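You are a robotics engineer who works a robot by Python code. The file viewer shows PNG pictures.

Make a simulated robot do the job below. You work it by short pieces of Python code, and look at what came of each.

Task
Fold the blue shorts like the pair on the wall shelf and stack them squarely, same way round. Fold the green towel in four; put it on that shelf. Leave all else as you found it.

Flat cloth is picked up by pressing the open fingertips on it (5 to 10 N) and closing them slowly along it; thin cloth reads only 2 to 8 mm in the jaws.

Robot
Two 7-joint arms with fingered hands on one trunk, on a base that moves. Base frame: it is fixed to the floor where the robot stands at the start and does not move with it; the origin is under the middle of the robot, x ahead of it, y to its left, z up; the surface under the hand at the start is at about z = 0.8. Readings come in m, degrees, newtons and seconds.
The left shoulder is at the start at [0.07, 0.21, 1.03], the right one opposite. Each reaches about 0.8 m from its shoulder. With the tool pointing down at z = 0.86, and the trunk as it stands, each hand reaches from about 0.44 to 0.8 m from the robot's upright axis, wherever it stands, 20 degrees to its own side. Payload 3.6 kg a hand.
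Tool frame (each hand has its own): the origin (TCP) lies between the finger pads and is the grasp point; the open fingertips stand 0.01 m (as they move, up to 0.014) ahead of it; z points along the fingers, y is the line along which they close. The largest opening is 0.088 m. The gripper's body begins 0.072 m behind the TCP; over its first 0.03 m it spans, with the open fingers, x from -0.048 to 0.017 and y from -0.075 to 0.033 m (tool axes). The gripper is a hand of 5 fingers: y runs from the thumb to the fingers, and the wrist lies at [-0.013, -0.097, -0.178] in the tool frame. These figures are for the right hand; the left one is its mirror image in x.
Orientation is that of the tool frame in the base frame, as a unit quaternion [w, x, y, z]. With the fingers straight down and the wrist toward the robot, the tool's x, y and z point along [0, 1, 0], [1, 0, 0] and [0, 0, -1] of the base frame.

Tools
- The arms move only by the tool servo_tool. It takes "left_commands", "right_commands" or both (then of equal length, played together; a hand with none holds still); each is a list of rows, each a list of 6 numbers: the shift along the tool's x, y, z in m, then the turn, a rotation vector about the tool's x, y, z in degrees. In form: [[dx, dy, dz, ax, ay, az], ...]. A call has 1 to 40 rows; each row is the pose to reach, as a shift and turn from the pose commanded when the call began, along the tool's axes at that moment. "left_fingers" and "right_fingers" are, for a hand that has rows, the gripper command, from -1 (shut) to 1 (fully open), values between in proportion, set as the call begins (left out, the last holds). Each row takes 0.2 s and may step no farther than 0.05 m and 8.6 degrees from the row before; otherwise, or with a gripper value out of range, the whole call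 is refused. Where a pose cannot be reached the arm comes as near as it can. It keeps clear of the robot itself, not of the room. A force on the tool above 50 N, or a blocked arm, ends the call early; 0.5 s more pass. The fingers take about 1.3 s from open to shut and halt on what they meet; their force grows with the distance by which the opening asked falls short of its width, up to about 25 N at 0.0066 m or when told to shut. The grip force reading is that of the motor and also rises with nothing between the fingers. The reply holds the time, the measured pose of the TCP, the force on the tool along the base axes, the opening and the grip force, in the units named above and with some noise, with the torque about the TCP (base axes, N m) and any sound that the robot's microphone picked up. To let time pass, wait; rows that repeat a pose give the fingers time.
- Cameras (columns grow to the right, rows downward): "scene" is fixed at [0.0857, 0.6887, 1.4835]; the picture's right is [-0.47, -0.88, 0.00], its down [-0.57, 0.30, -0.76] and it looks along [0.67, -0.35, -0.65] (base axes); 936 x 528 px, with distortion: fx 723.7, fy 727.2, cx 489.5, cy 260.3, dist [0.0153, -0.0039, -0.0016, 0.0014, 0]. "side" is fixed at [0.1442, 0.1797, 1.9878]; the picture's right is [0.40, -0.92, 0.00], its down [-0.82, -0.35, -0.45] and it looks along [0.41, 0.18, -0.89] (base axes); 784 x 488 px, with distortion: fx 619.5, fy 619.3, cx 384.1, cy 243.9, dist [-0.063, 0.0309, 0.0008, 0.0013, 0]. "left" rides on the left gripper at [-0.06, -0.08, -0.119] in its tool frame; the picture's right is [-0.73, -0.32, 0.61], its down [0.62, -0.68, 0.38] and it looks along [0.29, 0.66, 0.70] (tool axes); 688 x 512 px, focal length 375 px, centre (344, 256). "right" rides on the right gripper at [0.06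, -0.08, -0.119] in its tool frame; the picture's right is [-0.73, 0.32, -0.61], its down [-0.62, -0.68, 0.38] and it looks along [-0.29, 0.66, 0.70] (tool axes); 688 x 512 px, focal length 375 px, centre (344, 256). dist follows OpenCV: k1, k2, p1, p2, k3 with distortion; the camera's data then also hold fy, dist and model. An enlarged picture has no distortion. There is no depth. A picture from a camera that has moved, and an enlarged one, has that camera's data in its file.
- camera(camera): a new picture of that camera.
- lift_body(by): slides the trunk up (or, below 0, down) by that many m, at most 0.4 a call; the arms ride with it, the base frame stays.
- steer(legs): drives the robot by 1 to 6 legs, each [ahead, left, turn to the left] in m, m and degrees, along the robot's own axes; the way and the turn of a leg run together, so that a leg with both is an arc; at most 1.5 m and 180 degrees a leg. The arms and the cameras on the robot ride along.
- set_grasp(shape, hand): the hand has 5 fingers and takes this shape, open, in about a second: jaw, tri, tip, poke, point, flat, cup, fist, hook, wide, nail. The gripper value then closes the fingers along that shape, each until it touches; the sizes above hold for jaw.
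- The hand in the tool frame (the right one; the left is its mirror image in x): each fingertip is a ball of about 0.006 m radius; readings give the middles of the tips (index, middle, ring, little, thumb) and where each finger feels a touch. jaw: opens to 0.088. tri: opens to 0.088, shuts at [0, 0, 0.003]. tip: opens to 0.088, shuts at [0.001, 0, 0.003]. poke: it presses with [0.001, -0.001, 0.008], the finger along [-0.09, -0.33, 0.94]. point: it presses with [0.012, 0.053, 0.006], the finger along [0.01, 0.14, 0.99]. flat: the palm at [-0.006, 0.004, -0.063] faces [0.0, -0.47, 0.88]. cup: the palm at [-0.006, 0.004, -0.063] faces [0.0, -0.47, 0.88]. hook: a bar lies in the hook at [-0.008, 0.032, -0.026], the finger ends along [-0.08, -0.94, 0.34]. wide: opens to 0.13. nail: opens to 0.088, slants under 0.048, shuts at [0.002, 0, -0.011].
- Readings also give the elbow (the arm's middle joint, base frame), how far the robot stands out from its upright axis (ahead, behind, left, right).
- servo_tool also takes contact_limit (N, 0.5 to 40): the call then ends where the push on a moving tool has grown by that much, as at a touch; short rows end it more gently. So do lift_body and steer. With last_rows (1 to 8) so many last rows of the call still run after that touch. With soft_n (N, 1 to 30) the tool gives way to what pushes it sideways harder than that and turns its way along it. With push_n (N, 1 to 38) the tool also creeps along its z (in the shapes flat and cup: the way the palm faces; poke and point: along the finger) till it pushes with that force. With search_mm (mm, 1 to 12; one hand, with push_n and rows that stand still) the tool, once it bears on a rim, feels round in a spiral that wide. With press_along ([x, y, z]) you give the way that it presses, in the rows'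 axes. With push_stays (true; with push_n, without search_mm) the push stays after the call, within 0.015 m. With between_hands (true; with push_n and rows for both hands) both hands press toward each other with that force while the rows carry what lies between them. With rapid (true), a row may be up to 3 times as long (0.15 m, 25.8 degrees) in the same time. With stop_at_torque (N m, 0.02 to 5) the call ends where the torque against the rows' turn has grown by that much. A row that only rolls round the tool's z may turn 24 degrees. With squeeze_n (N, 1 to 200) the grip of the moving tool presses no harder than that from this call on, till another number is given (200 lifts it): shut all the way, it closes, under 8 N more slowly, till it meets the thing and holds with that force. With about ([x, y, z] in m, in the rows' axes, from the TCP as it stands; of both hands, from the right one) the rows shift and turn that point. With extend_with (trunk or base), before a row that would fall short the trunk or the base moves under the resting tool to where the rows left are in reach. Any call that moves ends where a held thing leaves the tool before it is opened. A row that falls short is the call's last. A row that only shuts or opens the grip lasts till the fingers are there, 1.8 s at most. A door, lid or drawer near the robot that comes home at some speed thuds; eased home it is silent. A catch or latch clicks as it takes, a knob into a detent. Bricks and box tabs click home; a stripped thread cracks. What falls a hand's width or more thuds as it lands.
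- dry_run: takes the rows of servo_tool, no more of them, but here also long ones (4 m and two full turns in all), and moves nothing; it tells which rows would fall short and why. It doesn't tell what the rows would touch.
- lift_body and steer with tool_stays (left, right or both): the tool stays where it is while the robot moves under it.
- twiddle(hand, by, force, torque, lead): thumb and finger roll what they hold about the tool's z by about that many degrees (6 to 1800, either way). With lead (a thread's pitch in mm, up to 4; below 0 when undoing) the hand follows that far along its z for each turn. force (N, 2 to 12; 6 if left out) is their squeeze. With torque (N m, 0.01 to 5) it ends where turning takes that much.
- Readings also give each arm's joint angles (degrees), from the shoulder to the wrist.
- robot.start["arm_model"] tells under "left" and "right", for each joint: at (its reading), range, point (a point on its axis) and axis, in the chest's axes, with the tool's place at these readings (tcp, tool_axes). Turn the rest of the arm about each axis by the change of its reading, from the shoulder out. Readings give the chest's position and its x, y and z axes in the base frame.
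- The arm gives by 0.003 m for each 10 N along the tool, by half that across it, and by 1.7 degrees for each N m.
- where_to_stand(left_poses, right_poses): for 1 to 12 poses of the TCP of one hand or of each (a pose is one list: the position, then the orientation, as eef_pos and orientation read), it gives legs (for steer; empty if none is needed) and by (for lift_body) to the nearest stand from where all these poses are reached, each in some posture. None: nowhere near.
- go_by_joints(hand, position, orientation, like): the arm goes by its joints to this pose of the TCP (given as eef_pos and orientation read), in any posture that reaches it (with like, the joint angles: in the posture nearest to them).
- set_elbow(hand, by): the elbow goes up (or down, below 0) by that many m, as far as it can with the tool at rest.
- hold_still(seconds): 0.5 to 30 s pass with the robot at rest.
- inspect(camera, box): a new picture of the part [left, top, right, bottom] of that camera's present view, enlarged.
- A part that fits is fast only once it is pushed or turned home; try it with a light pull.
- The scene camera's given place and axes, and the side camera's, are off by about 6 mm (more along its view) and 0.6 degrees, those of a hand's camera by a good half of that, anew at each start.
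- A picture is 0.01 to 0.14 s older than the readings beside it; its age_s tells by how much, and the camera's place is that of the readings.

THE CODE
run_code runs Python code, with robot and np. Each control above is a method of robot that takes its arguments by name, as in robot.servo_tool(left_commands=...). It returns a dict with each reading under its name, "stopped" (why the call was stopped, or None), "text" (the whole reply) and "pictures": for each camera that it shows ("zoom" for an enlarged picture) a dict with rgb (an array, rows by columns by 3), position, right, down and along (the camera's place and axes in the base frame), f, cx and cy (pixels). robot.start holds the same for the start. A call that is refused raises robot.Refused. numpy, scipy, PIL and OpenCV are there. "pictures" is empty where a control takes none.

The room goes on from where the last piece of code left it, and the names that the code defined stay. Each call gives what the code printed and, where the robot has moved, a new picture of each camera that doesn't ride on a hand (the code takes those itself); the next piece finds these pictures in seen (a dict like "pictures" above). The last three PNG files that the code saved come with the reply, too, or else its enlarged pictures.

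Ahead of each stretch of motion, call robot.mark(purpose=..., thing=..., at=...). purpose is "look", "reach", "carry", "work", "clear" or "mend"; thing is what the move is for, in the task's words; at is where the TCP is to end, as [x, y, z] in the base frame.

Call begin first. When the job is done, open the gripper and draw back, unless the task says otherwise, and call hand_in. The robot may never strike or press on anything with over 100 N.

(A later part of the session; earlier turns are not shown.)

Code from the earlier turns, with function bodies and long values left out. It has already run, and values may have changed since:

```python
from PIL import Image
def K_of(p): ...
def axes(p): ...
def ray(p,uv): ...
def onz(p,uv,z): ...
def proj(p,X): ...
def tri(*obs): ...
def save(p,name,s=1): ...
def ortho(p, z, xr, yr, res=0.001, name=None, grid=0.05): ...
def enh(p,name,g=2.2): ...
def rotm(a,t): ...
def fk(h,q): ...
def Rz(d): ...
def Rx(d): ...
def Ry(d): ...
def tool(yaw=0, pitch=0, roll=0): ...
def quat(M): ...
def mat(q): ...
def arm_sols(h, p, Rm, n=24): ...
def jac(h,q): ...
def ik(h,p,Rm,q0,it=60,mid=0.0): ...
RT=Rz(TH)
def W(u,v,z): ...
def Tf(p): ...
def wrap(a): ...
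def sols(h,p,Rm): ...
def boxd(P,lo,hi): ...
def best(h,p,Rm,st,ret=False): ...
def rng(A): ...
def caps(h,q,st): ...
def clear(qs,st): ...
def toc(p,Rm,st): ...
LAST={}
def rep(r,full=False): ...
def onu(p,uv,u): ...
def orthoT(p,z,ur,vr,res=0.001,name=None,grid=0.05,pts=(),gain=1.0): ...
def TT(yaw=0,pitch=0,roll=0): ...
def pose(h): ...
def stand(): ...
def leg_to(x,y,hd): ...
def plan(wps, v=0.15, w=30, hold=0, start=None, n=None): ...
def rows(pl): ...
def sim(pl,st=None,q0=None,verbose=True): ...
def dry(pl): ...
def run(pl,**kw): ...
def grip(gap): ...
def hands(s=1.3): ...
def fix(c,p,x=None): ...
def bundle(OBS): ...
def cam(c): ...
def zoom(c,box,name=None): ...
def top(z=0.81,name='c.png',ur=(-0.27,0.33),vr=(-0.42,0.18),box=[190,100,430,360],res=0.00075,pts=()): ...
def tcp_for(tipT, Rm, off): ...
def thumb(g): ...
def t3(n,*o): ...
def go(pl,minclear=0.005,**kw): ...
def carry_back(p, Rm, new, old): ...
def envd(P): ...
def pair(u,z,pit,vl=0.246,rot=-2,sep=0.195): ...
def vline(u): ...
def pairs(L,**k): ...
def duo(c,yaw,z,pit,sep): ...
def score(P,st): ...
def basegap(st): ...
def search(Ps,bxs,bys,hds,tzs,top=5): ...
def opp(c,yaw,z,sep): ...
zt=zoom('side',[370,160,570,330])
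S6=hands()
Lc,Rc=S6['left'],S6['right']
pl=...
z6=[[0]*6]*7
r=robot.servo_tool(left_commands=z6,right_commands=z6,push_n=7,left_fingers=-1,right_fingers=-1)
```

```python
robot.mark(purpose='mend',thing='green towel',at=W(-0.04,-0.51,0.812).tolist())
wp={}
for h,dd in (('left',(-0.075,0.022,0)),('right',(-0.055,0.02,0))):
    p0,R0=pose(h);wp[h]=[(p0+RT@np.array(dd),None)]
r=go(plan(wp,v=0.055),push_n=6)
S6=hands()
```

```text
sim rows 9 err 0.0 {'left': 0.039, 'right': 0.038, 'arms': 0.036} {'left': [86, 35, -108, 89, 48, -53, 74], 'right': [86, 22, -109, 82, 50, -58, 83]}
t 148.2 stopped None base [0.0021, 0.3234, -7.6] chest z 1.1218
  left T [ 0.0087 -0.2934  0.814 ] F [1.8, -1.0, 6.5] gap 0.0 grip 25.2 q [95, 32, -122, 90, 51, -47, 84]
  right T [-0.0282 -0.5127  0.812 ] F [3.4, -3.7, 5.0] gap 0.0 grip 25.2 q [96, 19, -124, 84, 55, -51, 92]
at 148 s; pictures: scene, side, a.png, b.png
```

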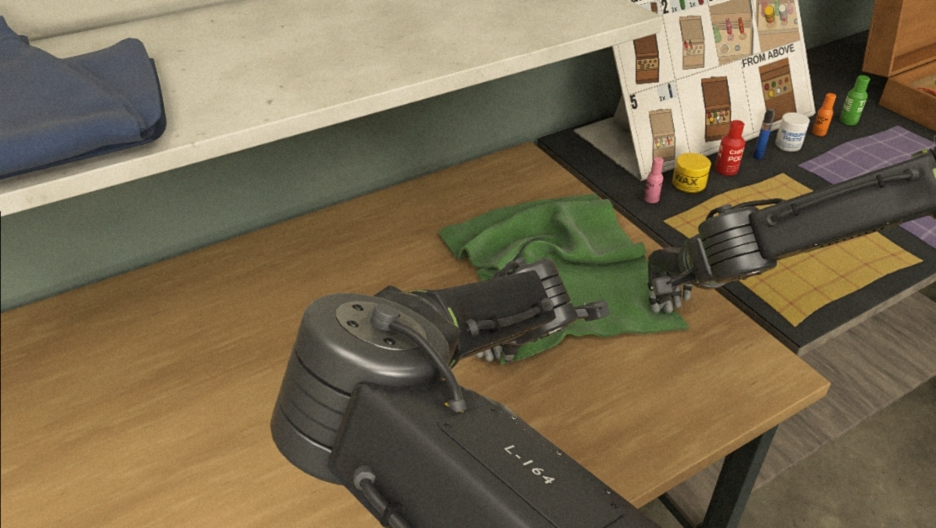

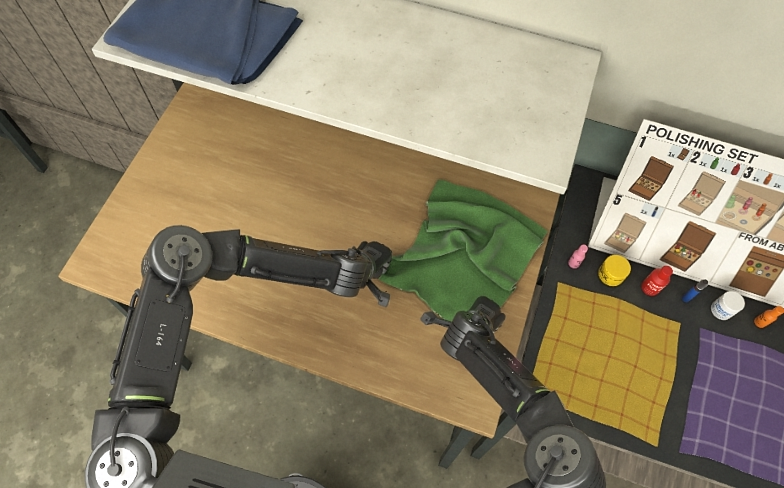

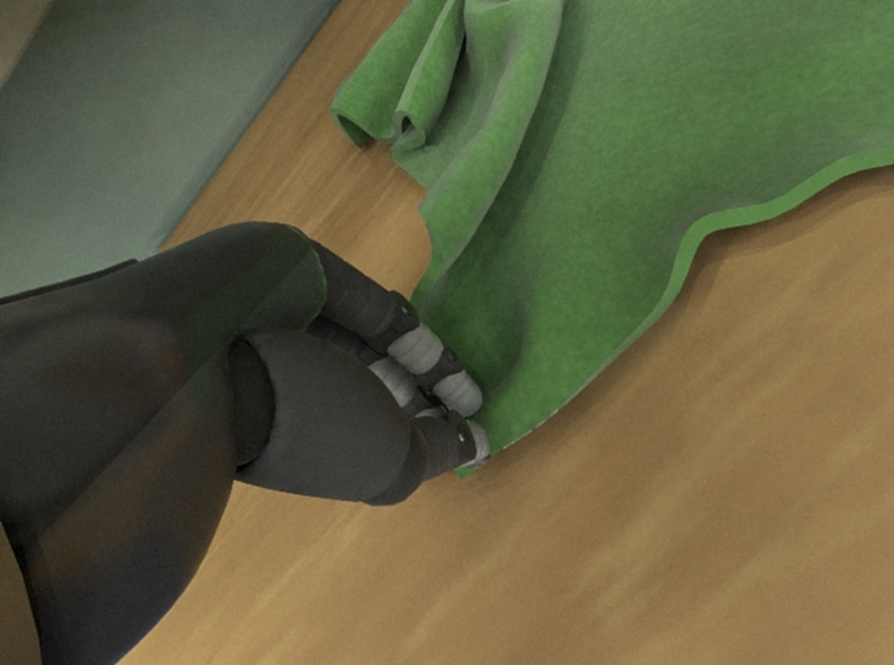

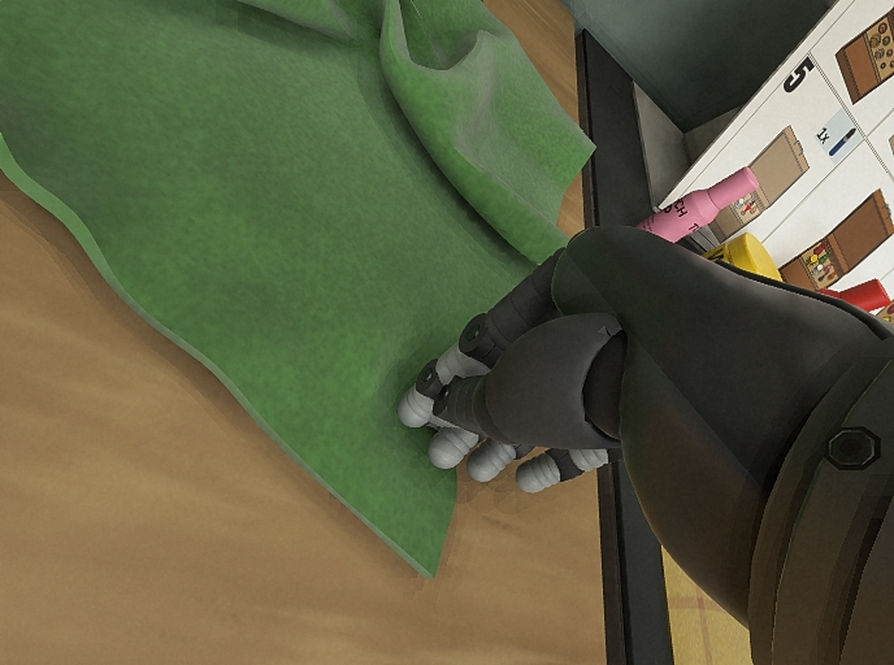

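```python
Lc,Rc=S6['left'],S6['right']
print('L',[Tf(onz(Lc,np.array(uv)/1.3,0.804)) for uv in ((462,477),(540,425),(640,335),(412,300))])
print('R',[Tf(onz(Rc,np.array(uv)/1.3,0.804)) for uv in ((432,576),(300,462),(456,490))])
r=go(plan({h:[(pose(h)[0]+[0,0,0.016],None)] for h in('left','right')},n=2))
pl=plan({'left':[(W(0.026,-0.306,0.834),TT(-18,0))],'right':[(W(-0.02,-0.508,0.834),TT(-14,0))]},n=5)
r=go(pl,left_fingers=grip(0.055),right_fingers=grip(0.055));print(r['left_fingertips'],r['right_fingertips'])
S6=hands()
```

```text
L [array([ 0.0025, -0.2808,  0.804 ]), array([-0.004 , -0.3103,  0.804 ]), array([-0.0062, -0.3477,  0.804 ]), array([ 0.0779, -0.302 ,  0.804 ])]
R [array([-0.0691, -0.524 ,  0.804 ]), array([-0.05  , -0.4767,  0.804 ]), array([-0.0429, -0.5291,  0.804 ])]
sim rows 2 err 0.0 {'left': 0.047, 'right': 0.045, 'arms': 0.035} {'left': [94, 34, -117, 90, 53, -50, 79], 'right': [94, 20, -119, 83, 56, -54, 87]}
t 150.1 stopped None base [0.0021, 0.3234, -7.6] chest z 1.1218
  left T [ 0.0078 -0.293   0.8265] F [0.0, -0.3, -0.5] gap 0.0 grip 25.3 q [97, 33, -122, 92, 53, -49, 82]
  right T [-0.0291 -0.5116  0.8246] F [1.4, -2.3, -2.0] gap 0.0 grip 25.3 q [97, 19, -123, 85, 56, -52, 91]
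sim rows 5 err 0.0 {'left': 0.052, 'right': 0.051, 'arms': 0.033} {'left': [90, 33, -112, 83, 59, -45, 62], 'right': [92, 20, -113, 81, 56, -56, 82]}
t 152.1 stopped None base [0.0021, 0.3234, -7.6] chest z 1.1218
  left T [ 0.0261 -0.3056  0.8345] F [0.0, 0.0, -0.4] gap 0.0551 grip 0.0 q [97, 32, -121, 86, 60, -42, 68]
  right T [-0.0201 -0.508   0.8336] F [1.4, -1.9, -2.0] gap 0.0535 grip 0.1 q [97, 18, -122, 83, 58, -52, 88]
[[-0.0052, 0.033, 0.0029], [0.0094, 0.0343, 0.0036], [0.0232, 0.0326, 0.0005], [0.0354, 0.0346, -0.009], [0.0001, -0.0345, 0.0028]] [[0.0049, 0.0332, 0.0025], [-0.0084, 0.0341, 0.0025], [-0.0241, 0.0338, 0.0], [-0.0352, 0.0348, -0.0098], [0.0002, -0.034, 0.0021]]
at 152 s; pictures: scene, side, a.png, b.png
```

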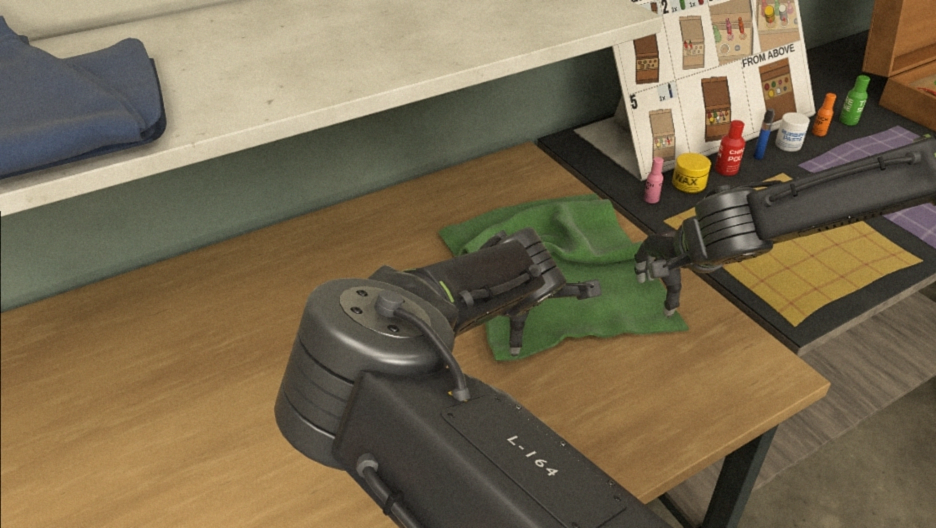

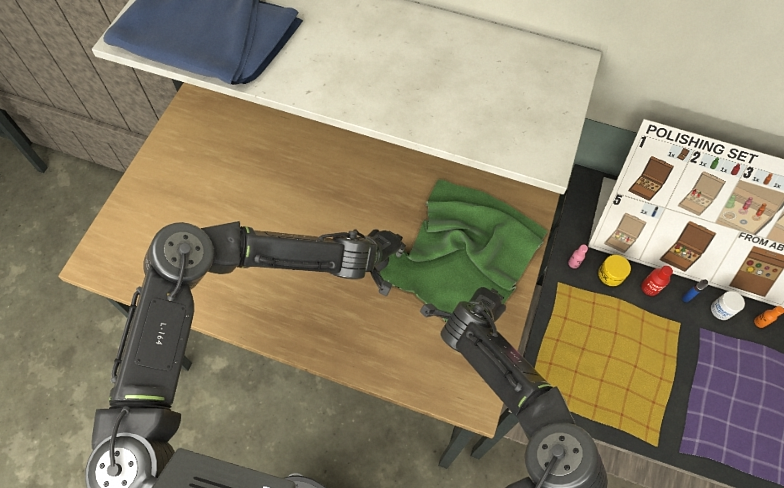

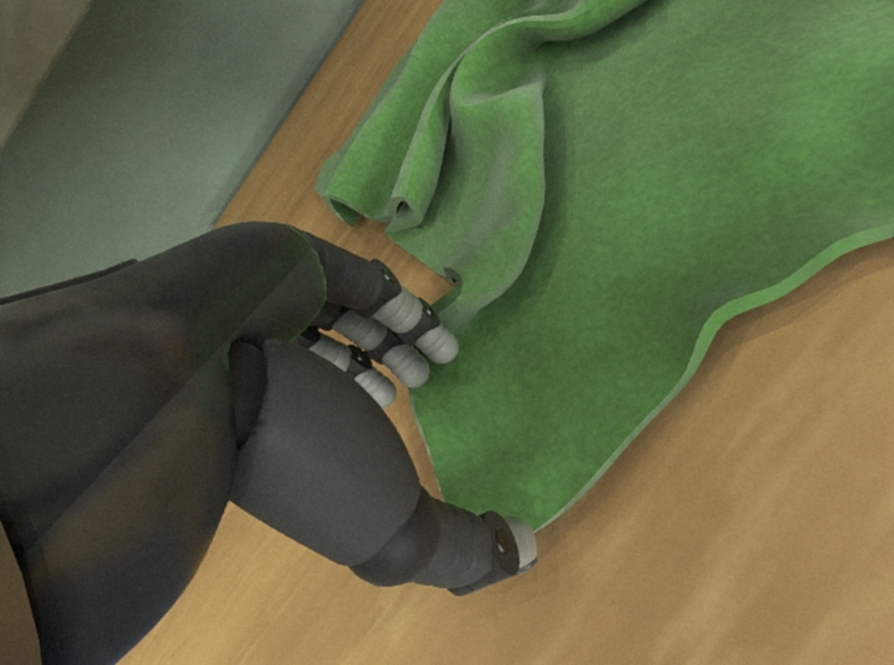

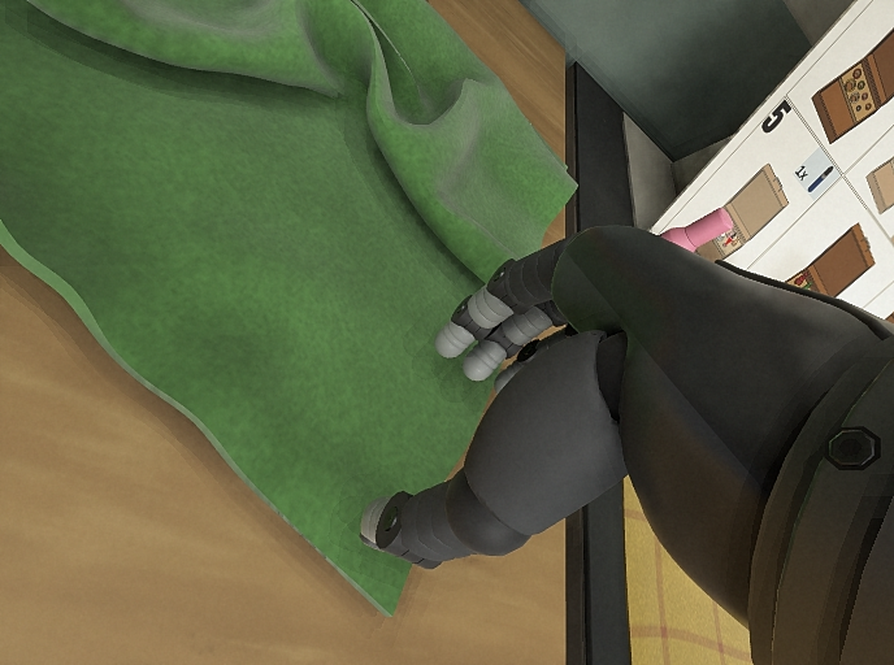

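```python
Lc,Rc=S6['left'],S6['right']
def tips(h,p,Rm): return [tuple(Tf(p+Rm@np.array(t))[:2]) for t in np.array(LAST[h+'_fingertips'])[[0,1,2,4]]]
gl=(W(0.039,-0.316,0.816),TT(-13,0));gr=(W(-0.020,-0.511,0.816),TT(-16,0))
a=orthoT(Lc,0.804,(-0.04,0.12),(-0.41,-0.26),0.0003,None,grid=0.01,pts=tips('left',*gl))
b=orthoT(Rc,0.804,(-0.10,0.06),(-0.57,-0.42),0.0003,None,grid=0.01,pts=tips('right',*gr))
n=min(len(a),len(b));Image.fromarray(np.hstack([a[:n],b[:n]])).save('a.png')
```

```text
at 152 s; pictures: a.png
```

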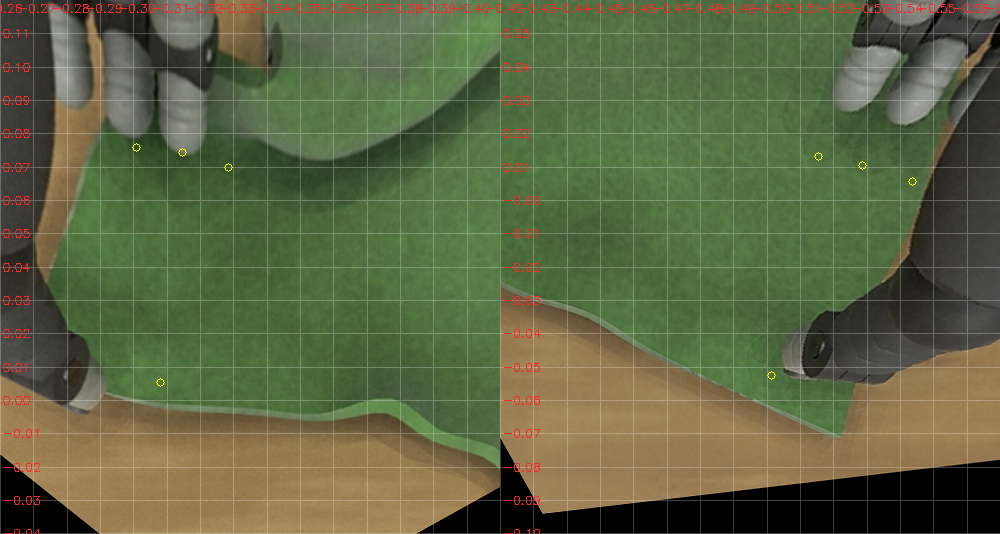

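```python
gl=(W(0.040,-0.304,0.817),TT(-13,0));gr=(W(-0.019,-0.511,0.816),TT(-16,0))
robot.mark(purpose='reach',thing='green towel',at=gr[0].tolist())
r=go(plan({'left':[gl],'right':[gr]},n=3))
z6=[[0]*6]*5
r=robot.servo_tool(left_commands=z6,right_commands=z6,push_n=7);rep(r)
robot.mark(purpose='work',thing='green towel',at=gr[0].tolist())
z6=[[0]*6]*11
r=robot.servo_tool(left_commands=z6,right_commands=z6,push_n=7,left_fingers=-1,right_fingers=-1);rep(r)
p=zoom('left',[270,230,500,450],'a.png');p=zoom('right',[190,230,420,450],'b.png')
```

```text
sim rows 3 err 0.0 {'left': 0.042, 'right': 0.041, 'arms': 0.031} {'left': [90, 29, -114, 78, 58, -45, 67], 'right': [91, 19, -117, 79, 55, -54, 85]}
t 153.7 stopped None base [0.0021, 0.3234, -7.6] chest z 1.123
  left T [ 0.0401 -0.3041  0.8169] F [-0.3, -0.6, -0.2] gap 0.0551 grip 0.1 q [95, 28, -122, 80, 59, -42, 73]
  right T [-0.0185 -0.5109  0.8164] F [1.9, -2.7, -1.2] gap 0.0535 grip 0.0 q [96, 17, -123, 81, 58, -51, 89]
t 155.3 stopped None base [0.0021, 0.3234, -7.6] chest z 1.1231
  left T [ 0.0408 -0.3042  0.8137] F [-0.2, -0.3, 7.7] gap 0.0509 grip 6.0 q [94, 28, -122, 80, 58, -41, 73]
  right T [-0.019  -0.511   0.8128] F [2.8, -4.7, 8.5] gap 0.0589 grip 8.9 q [95, 17, -123, 80, 57, -51, 90]
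t 158.4 stopped None base [0.0021, 0.3234, -7.6] chest z 1.1231
  left T [ 0.0407 -0.3047  0.8133] F [0.3, -2.8, 7.2] gap 0.0118 grip 25.0 q [94, 28, -122, 80, 59, -41, 73]
  right T [-0.0183 -0.5102  0.8126] F [3.4, 0.0, 7.8] gap 0.0103 grip 25.6 q [95, 17, -123, 80, 57, -50, 90]
at 159 s; pictures: scene, side, a.png, b.png
```

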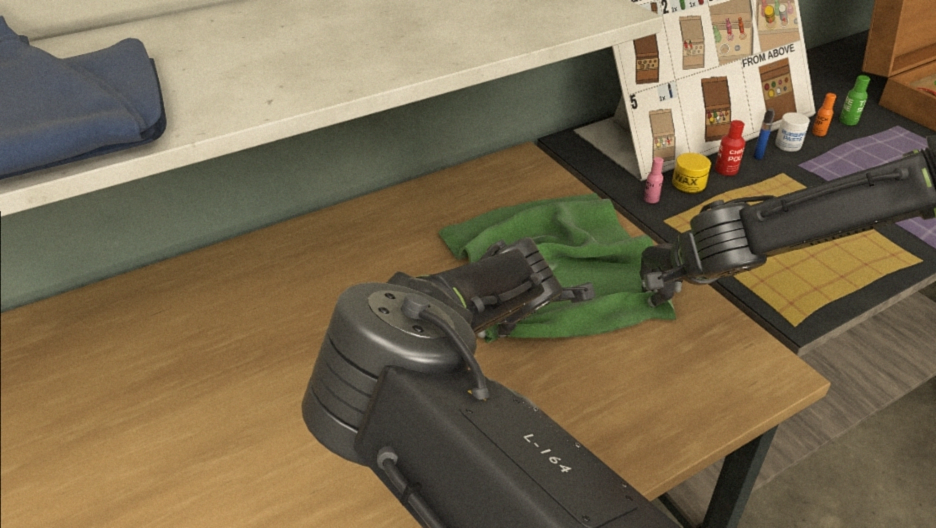

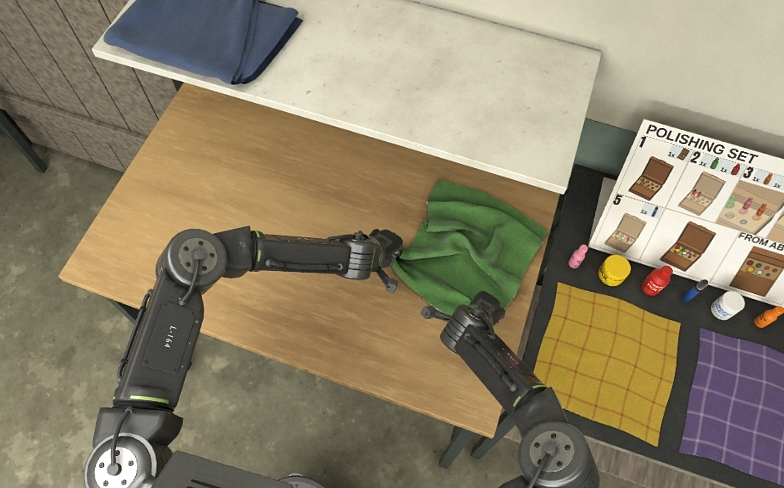

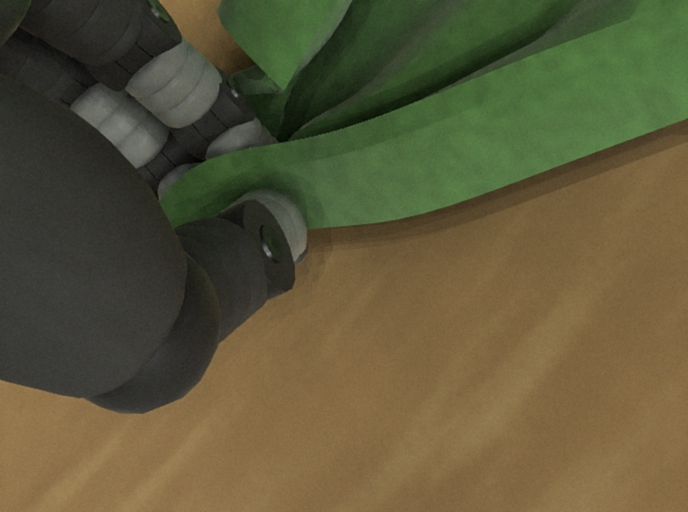

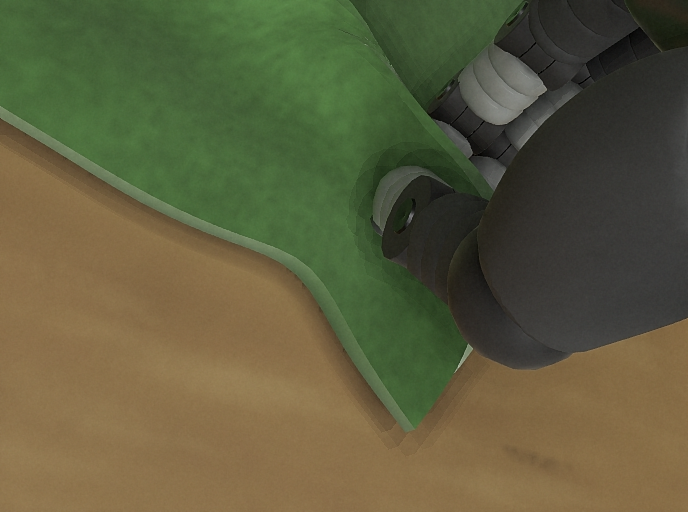

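```python
def duos(L,sep):
    Ps=[duo((u,v),yaw,z,p,sep if s is None else s) for u,v,yaw,z,p,s in L];return {h:[P[h] for P in Ps] for h in('left','right')}
robot.mark(purpose='work',thing='green towel',at=duo((-0.13,-0.265),-10,1.27,38,0.222)['right'][0].tolist())
pl=plan(duos([(-0.03,-0.39,-15,0.88,6,0.217),(-0.10,-0.33,-12,1.06,24,0.221),(-0.13,-0.265,-10,1.27,40,0.222)],0.222),v=0.16)
r=go(pl)
S6=hands()
```

```text
sim rows 17 err 0.0 {'left': 0.051, 'right': 0.05, 'arms': 0.032} {'left': [131, 73, -85, 128, 63, -75, 59], 'right': [151, 14, -106, 110, 68, -77, 101]}
t 163.4 stopped None base [0.0021, 0.3234, -7.6] chest z 1.1219
  left T [-0.1097 -0.1579  1.2676] F [-1.2, -1.6, -0.3] gap 0.0008 grip 25.5 q [148, 72, -102, 129, 64, -72, 62]
  right T [-0.147  -0.3744  1.2655] F [0.6, -2.4, -1.4] gap 0.0094 grip 24.8 q [157, 13, -111, 111, 72, -72, 103]
at 164 s; pictures: scene, side, a.png, b.png
```

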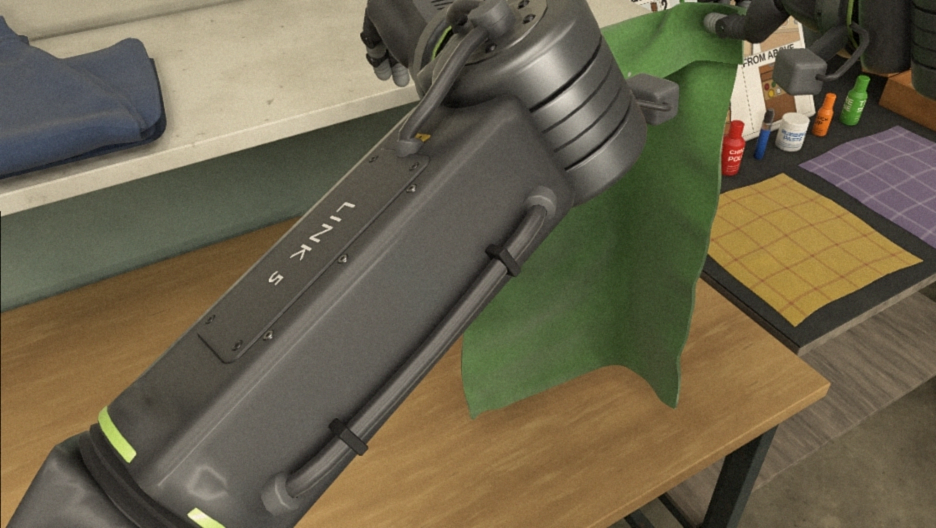

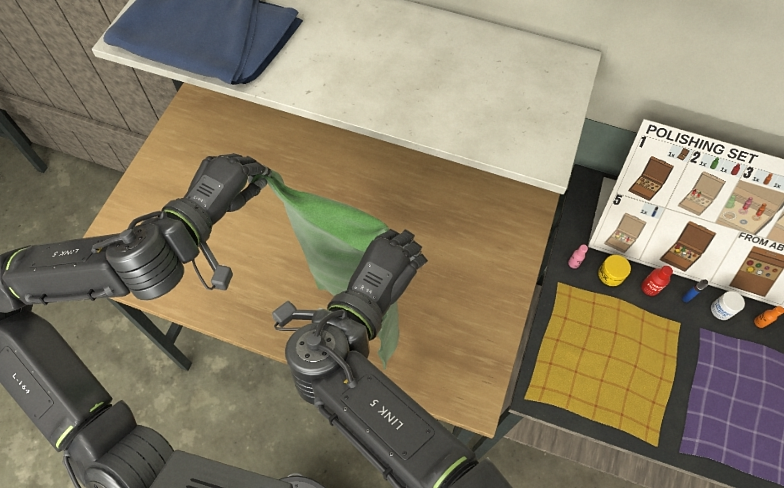

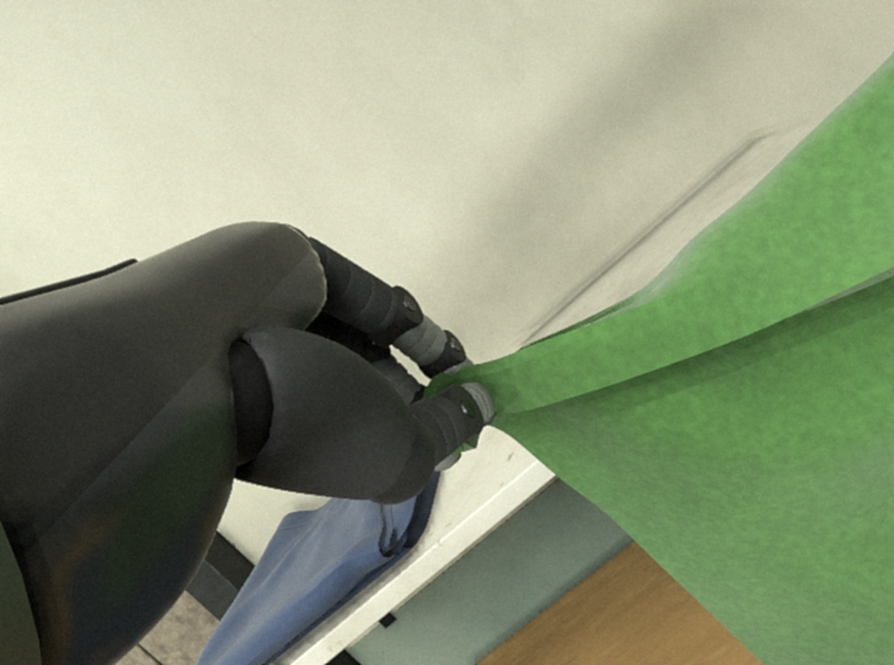

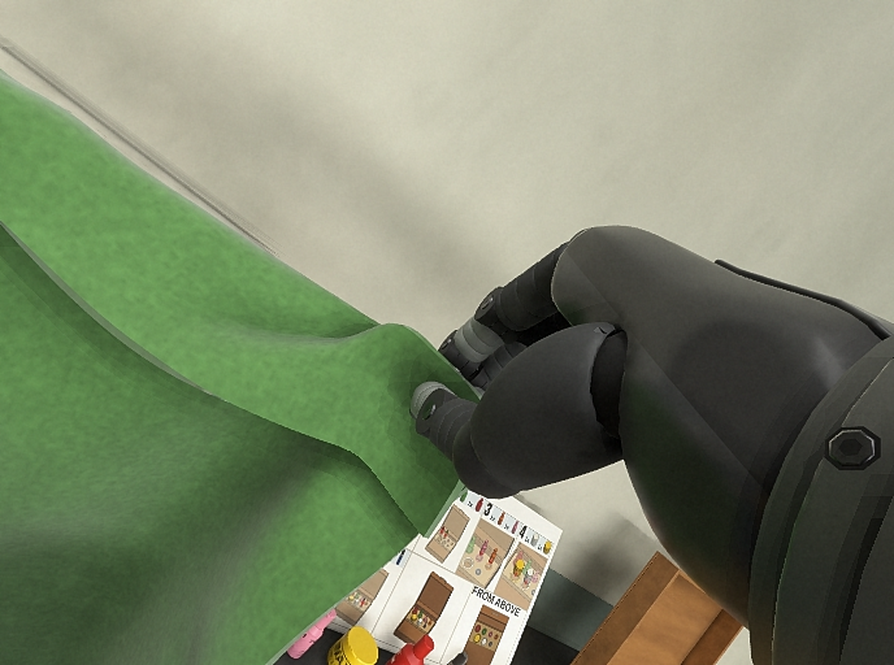

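```python
zs=zoom('scene',[430,290,730,460],'a.png');zd=zoom('side',[240,150,440,390],'b.png')
p=zoom('left',[290,250,430,390],'c.png')
```

```text
at 168 s; pictures: a.png, b.png, c.png
```

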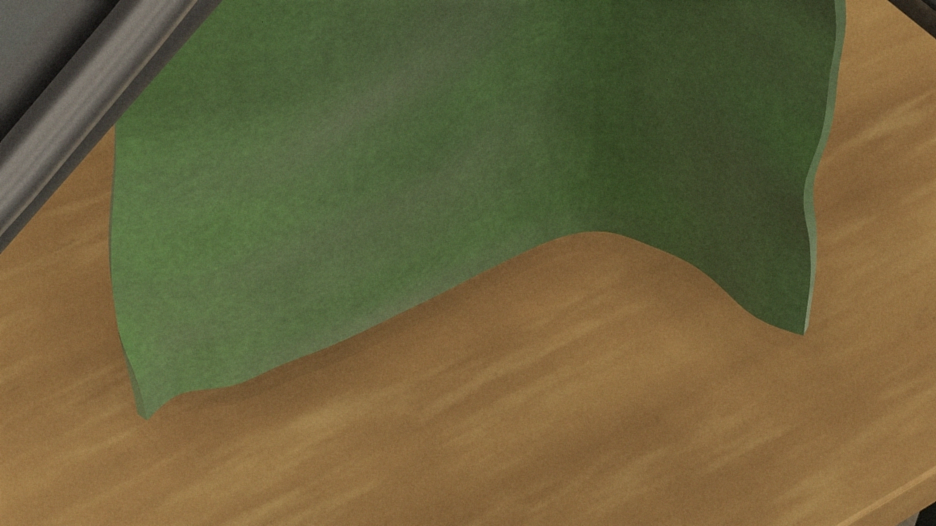

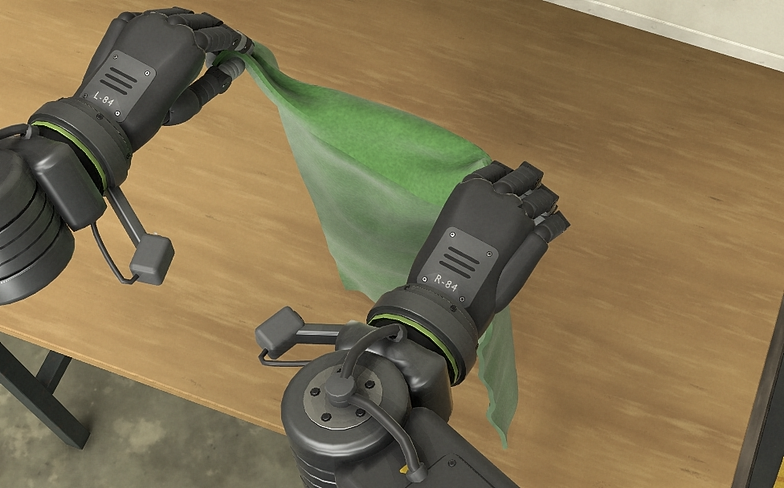

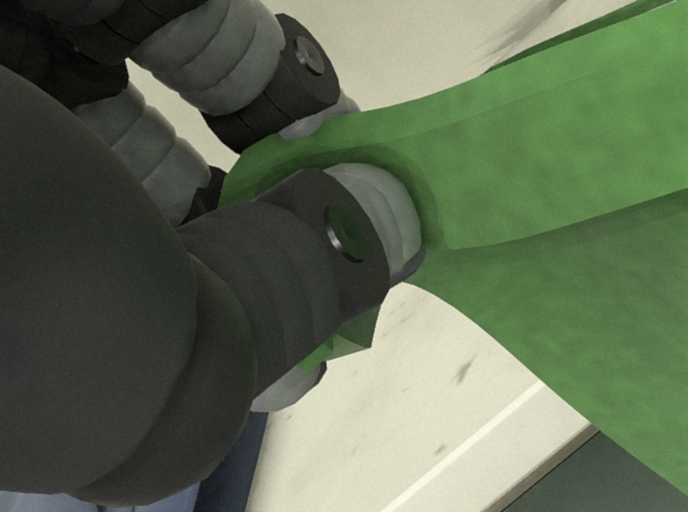

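```python
t3('BR',(zs,(806,333)),(zd,(506,448)))
t3('BL',(zs,(145,418)),(zd,(343,288)))
for z in (0.80,0.82,0.84):print(z,[Tf(onz(zs,uv,z)) for uv in ((145,418),(400,315),(600,232),(806,333))])
```

```text
BR [-0.1915 -0.3981  0.8677] [0.001, 0.001]
BL [-0.0892 -0.1918  0.8447] [0.0013, 0.0013]
0.8 [array([-0.0609, -0.2084,  0.8   ]), array([-0.0694, -0.3176,  0.8   ]), array([-0.0758, -0.411 ,  0.8   ]), array([-0.1571, -0.4463,  0.8   ])]
0.82 [array([-0.0742, -0.2011,  0.82  ]), array([-0.0825, -0.3072,  0.82  ]), array([-0.0886, -0.3978,  0.82  ]), array([-0.1675, -0.4321,  0.82  ])]
0.84 [array([-0.0875, -0.1939,  0.84  ]), array([-0.0955, -0.2967,  0.84  ]), array([-0.1015, -0.3846,  0.84  ]), array([-0.178 , -0.4179,  0.84  ])]
at 168 s; pictures: none, as the robot has not moved
```

```python
PSI=-10;E1=Rz(PSI)@np.array([1.,0,0]);E2=Rz(PSI)@np.array([0,1.,0]);C0=np.array([-0.13,-0.265,0])
def lay(L):
    o={'left':[],'right':[]}
    for s,z,p,dz,ds in L:
        c=C0+E1*s;P=duo(c[:2],PSI,z,p,0.219)
        for h,k in(('left',1),('right',-1)):o[h].append((P[h][0]+k*(np.array([0,0,dz])+RT@E1*ds),P[h][1]))
    return o
robot.mark(purpose='work',thing='green towel',at=lay([(0.2,0.965,25,0.014,0)])['right'][0][0].tolist())
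pl=plan(lay([(-0.07,1.245,36,0.013,0),(-0.066,1.215,34,0.014,0),(-0.01,1.17,31,0.014,0),(0.07,1.095,28,0.014,0)]),v=0.09)
r=go(pl)
zs=zoom('scene',[400,250,780,480],'a.png');zd=zoom('side',[240,150,500,420],'b.png')
```

```text
sim rows 18 err 0.0 {'left': 0.149, 'right': 0.19, 'arms': 0.038} {'left': [114, 71, -98, 125, 49, -63, 66], 'right': [132, 8, -119, 109, 55, -69, 113]}
t 171.7 stopped None base [0.0021, 0.3234, -7.6] chest z 1.1218
  left T [-0.0428 -0.1692  1.1084] F [-1.0, -0.9, -0.3] gap 0.0007 grip 24.6 q [131, 70, -115, 128, 49, -61, 71]
  right T [-0.08   -0.3843  1.0818] F [0.9, -2.8, -1.2] gap 0.0084 grip 25.1 q [136, 7, -122, 110, 57, -66, 116]
at 173 s; pictures: scene, side, a.png, b.png
```

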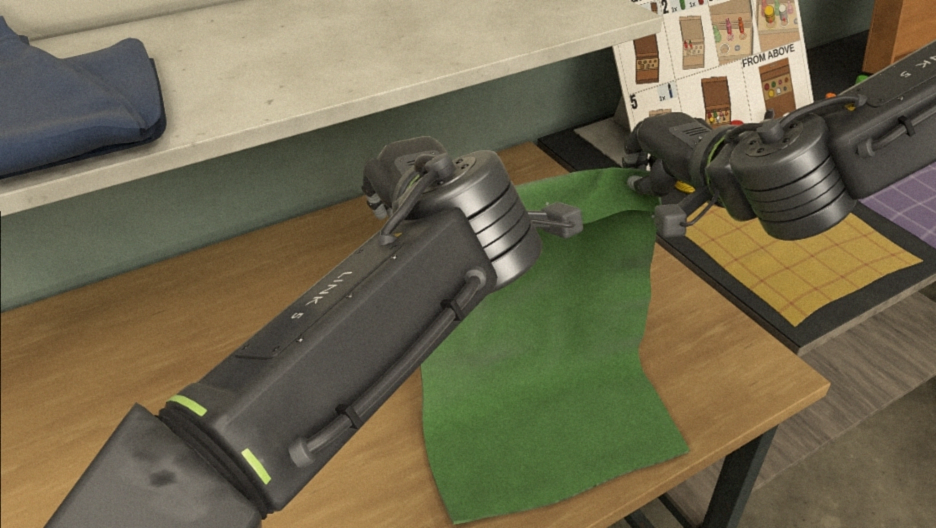

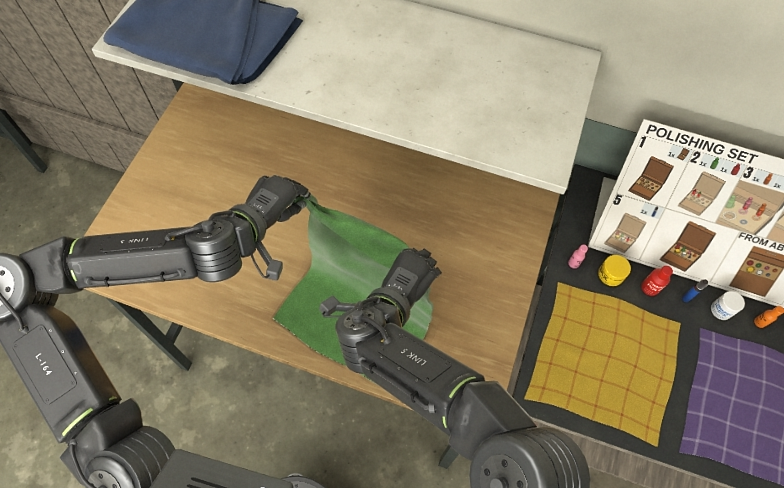

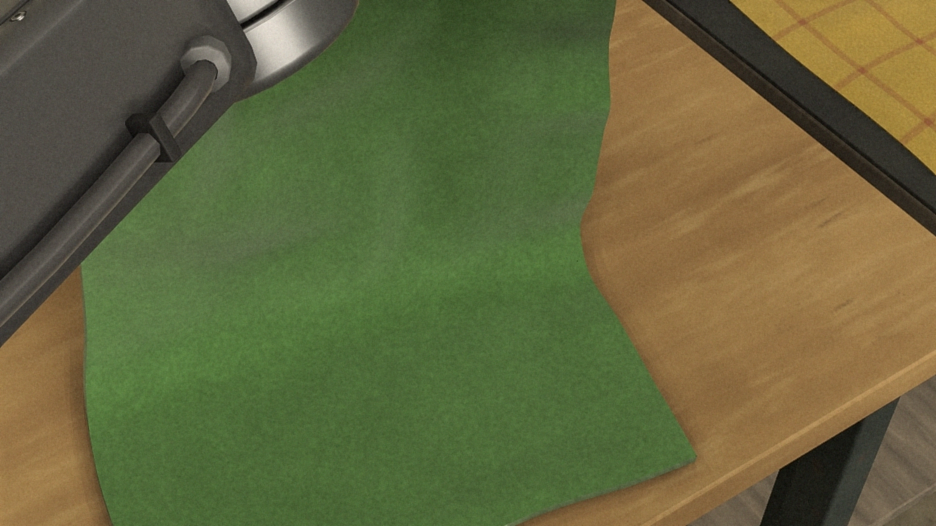

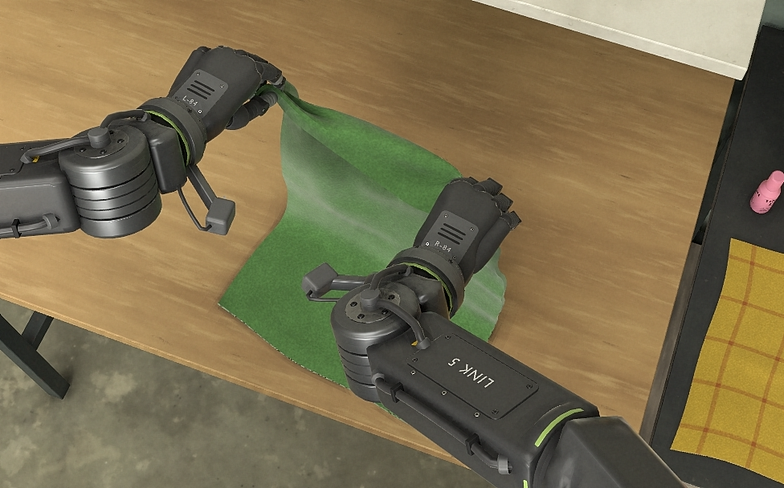

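```python
s1=cam('scene')
BL=Tf(onz(zd,(218,305),0.803));BR=Tf(onz(zs,(696,459),0.803));print(BL,Tf(onz(s1,(454,523),0.803)),BR,np.linalg.norm(BL-BR),np.degrees(np.arctan2(-(BL-BR)[0],(BL-BR)[1])))
print('side edges',Tf(onz(zd,(280,222),0.803)),Tf(onz(zs,(596,280),0.803)))
pl=plan(lay([(0.135,1.025,27,0.014,0),(0.185,0.968,25,0.014,0)]),v=0.09)
r=go(pl)
zs=zoom('scene',[340,220,760,528],'a.png');zd=zoom('side',[240,130,520,420],'b.png')
```

```text
[-0.1583 -0.123   0.803 ] [-0.1568 -0.1276  0.803 ] [-0.2148 -0.3929  0.803 ] 0.27578848928364785 -11.824445008678161
side edges [-0.0397 -0.1484  0.803 ] [-0.1019 -0.4256  0.803 ]
sim rows 11 err 0.0 {'left': 0.061, 'right': 0.112, 'arms': 0.042} {'left': [97, 56, -103, 99, 35, -46, 72], 'right': [102, 6, -116, 81, 38, -61, 101]}
t 175.1 stopped None base [0.0021, 0.3234, -7.6] chest z 1.1218
  left T [ 0.071 -0.19   0.982] F [-1.1, -0.8, -0.3] gap 0.0007 grip 25.0 q [110, 54, -120, 102, 34, -43, 82]
  right T [ 0.0333 -0.4041  0.9537] F [0.6, -2.3, -0.6] gap 0.0083 grip 24.5 q [103, 6, -116, 83, 37, -62, 102]
at 176 s; pictures: scene, side, a.png, b.png
```

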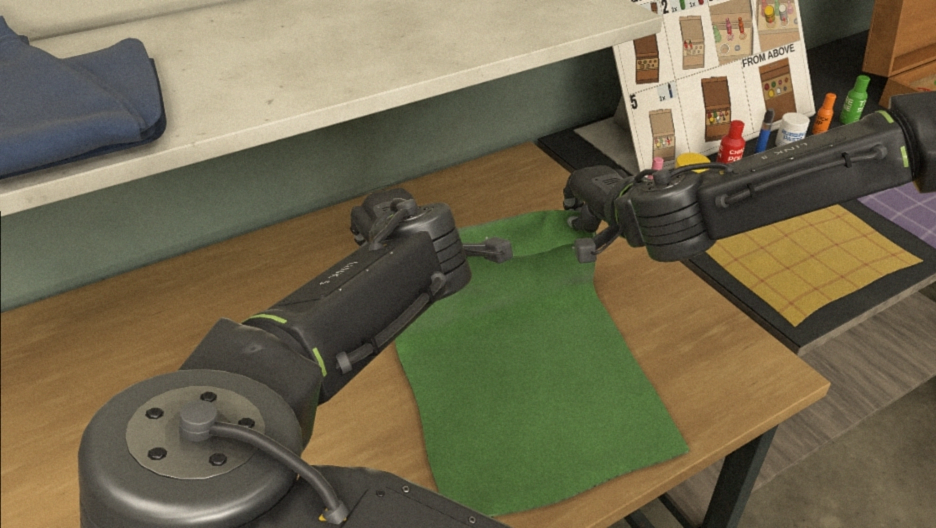

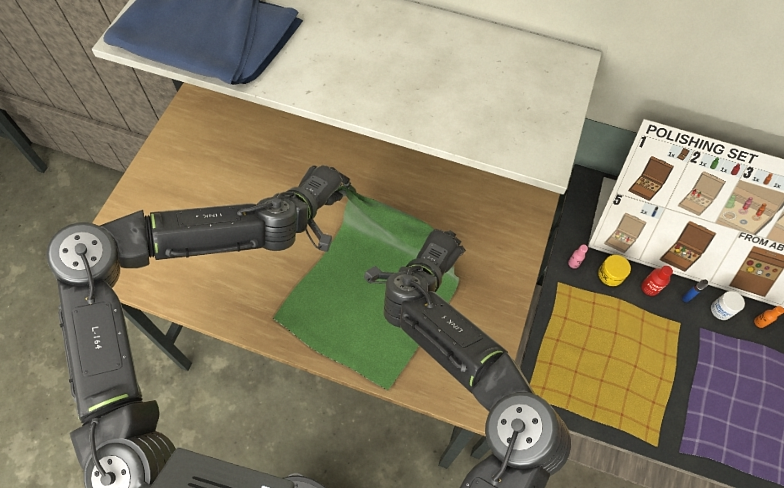

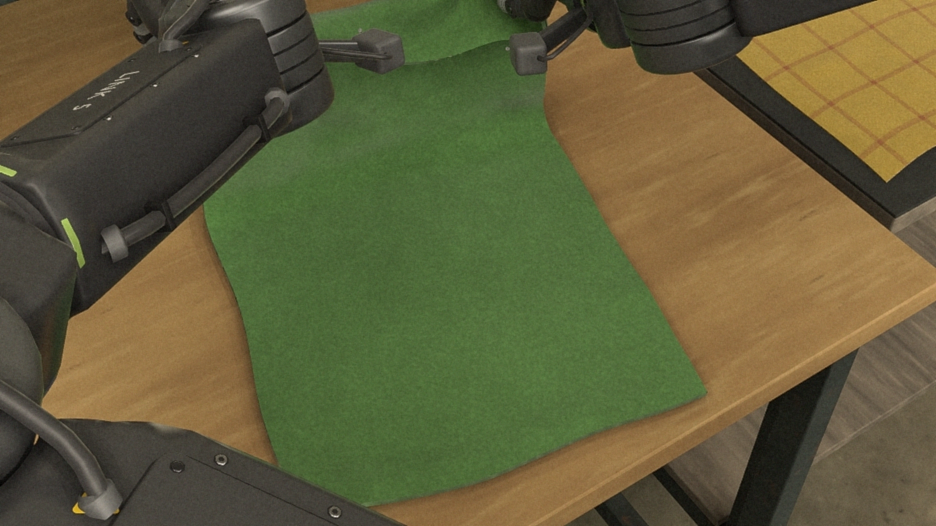

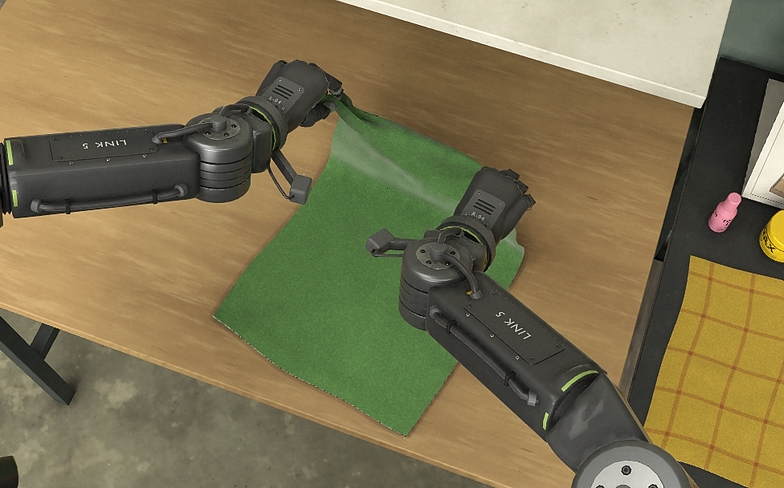

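```python
e1=Rz(-12.5)@np.array([1.,0,0]);fl=np.array([-0.114,-0.160,0]);fr=np.array([-0.130,-0.382,0])
wp={'left':[],'right':[]}
for ds,z,p,k in ((0.105,0.945,14,0.6),(0.04,0.885,2,0.25),(0.0,0.836,-8,0)):
    wp['left'].append((W(*(fl+e1*(ds+0.014*k)+[0,0,z+0.014*k])),TT(-11,p)))
    wp['right'].append((W(*(fr+e1*(ds-0.014*k)+[0,0,z-0.014*k])),TT(-11,p)))
robot.mark(purpose='work',thing='green towel',at=wp['right'][-1][0].tolist())
r=go(plan(wp,v=0.09))
S6=hands();zs=zoom('scene',[340,220,760,528],'c.png')
```

```text
sim rows 15 err 0.0 {'left': 0.062, 'right': 0.062, 'arms': 0.042} {'left': [88, 67, -106, 120, 52, -60, 65], 'right': [95, 11, -113, 98, 61, -68, 98]}
t 179.4 stopped None base [0.0021, 0.3234, -7.6] chest z 1.1212
  left T [-0.1144 -0.1607  0.8356] F [0.2, -0.4, -0.9] gap 0.0003 grip 24.9 q [102, 65, -124, 122, 52, -56, 72]
  right T [-0.1305 -0.3819  0.8365] F [1.5, -2.1, -1.9] gap 0.0064 grip 24.8 q [96, 11, -114, 100, 61, -68, 99]
at 179 s; pictures: scene, side, a.png, b.png, c.png
```

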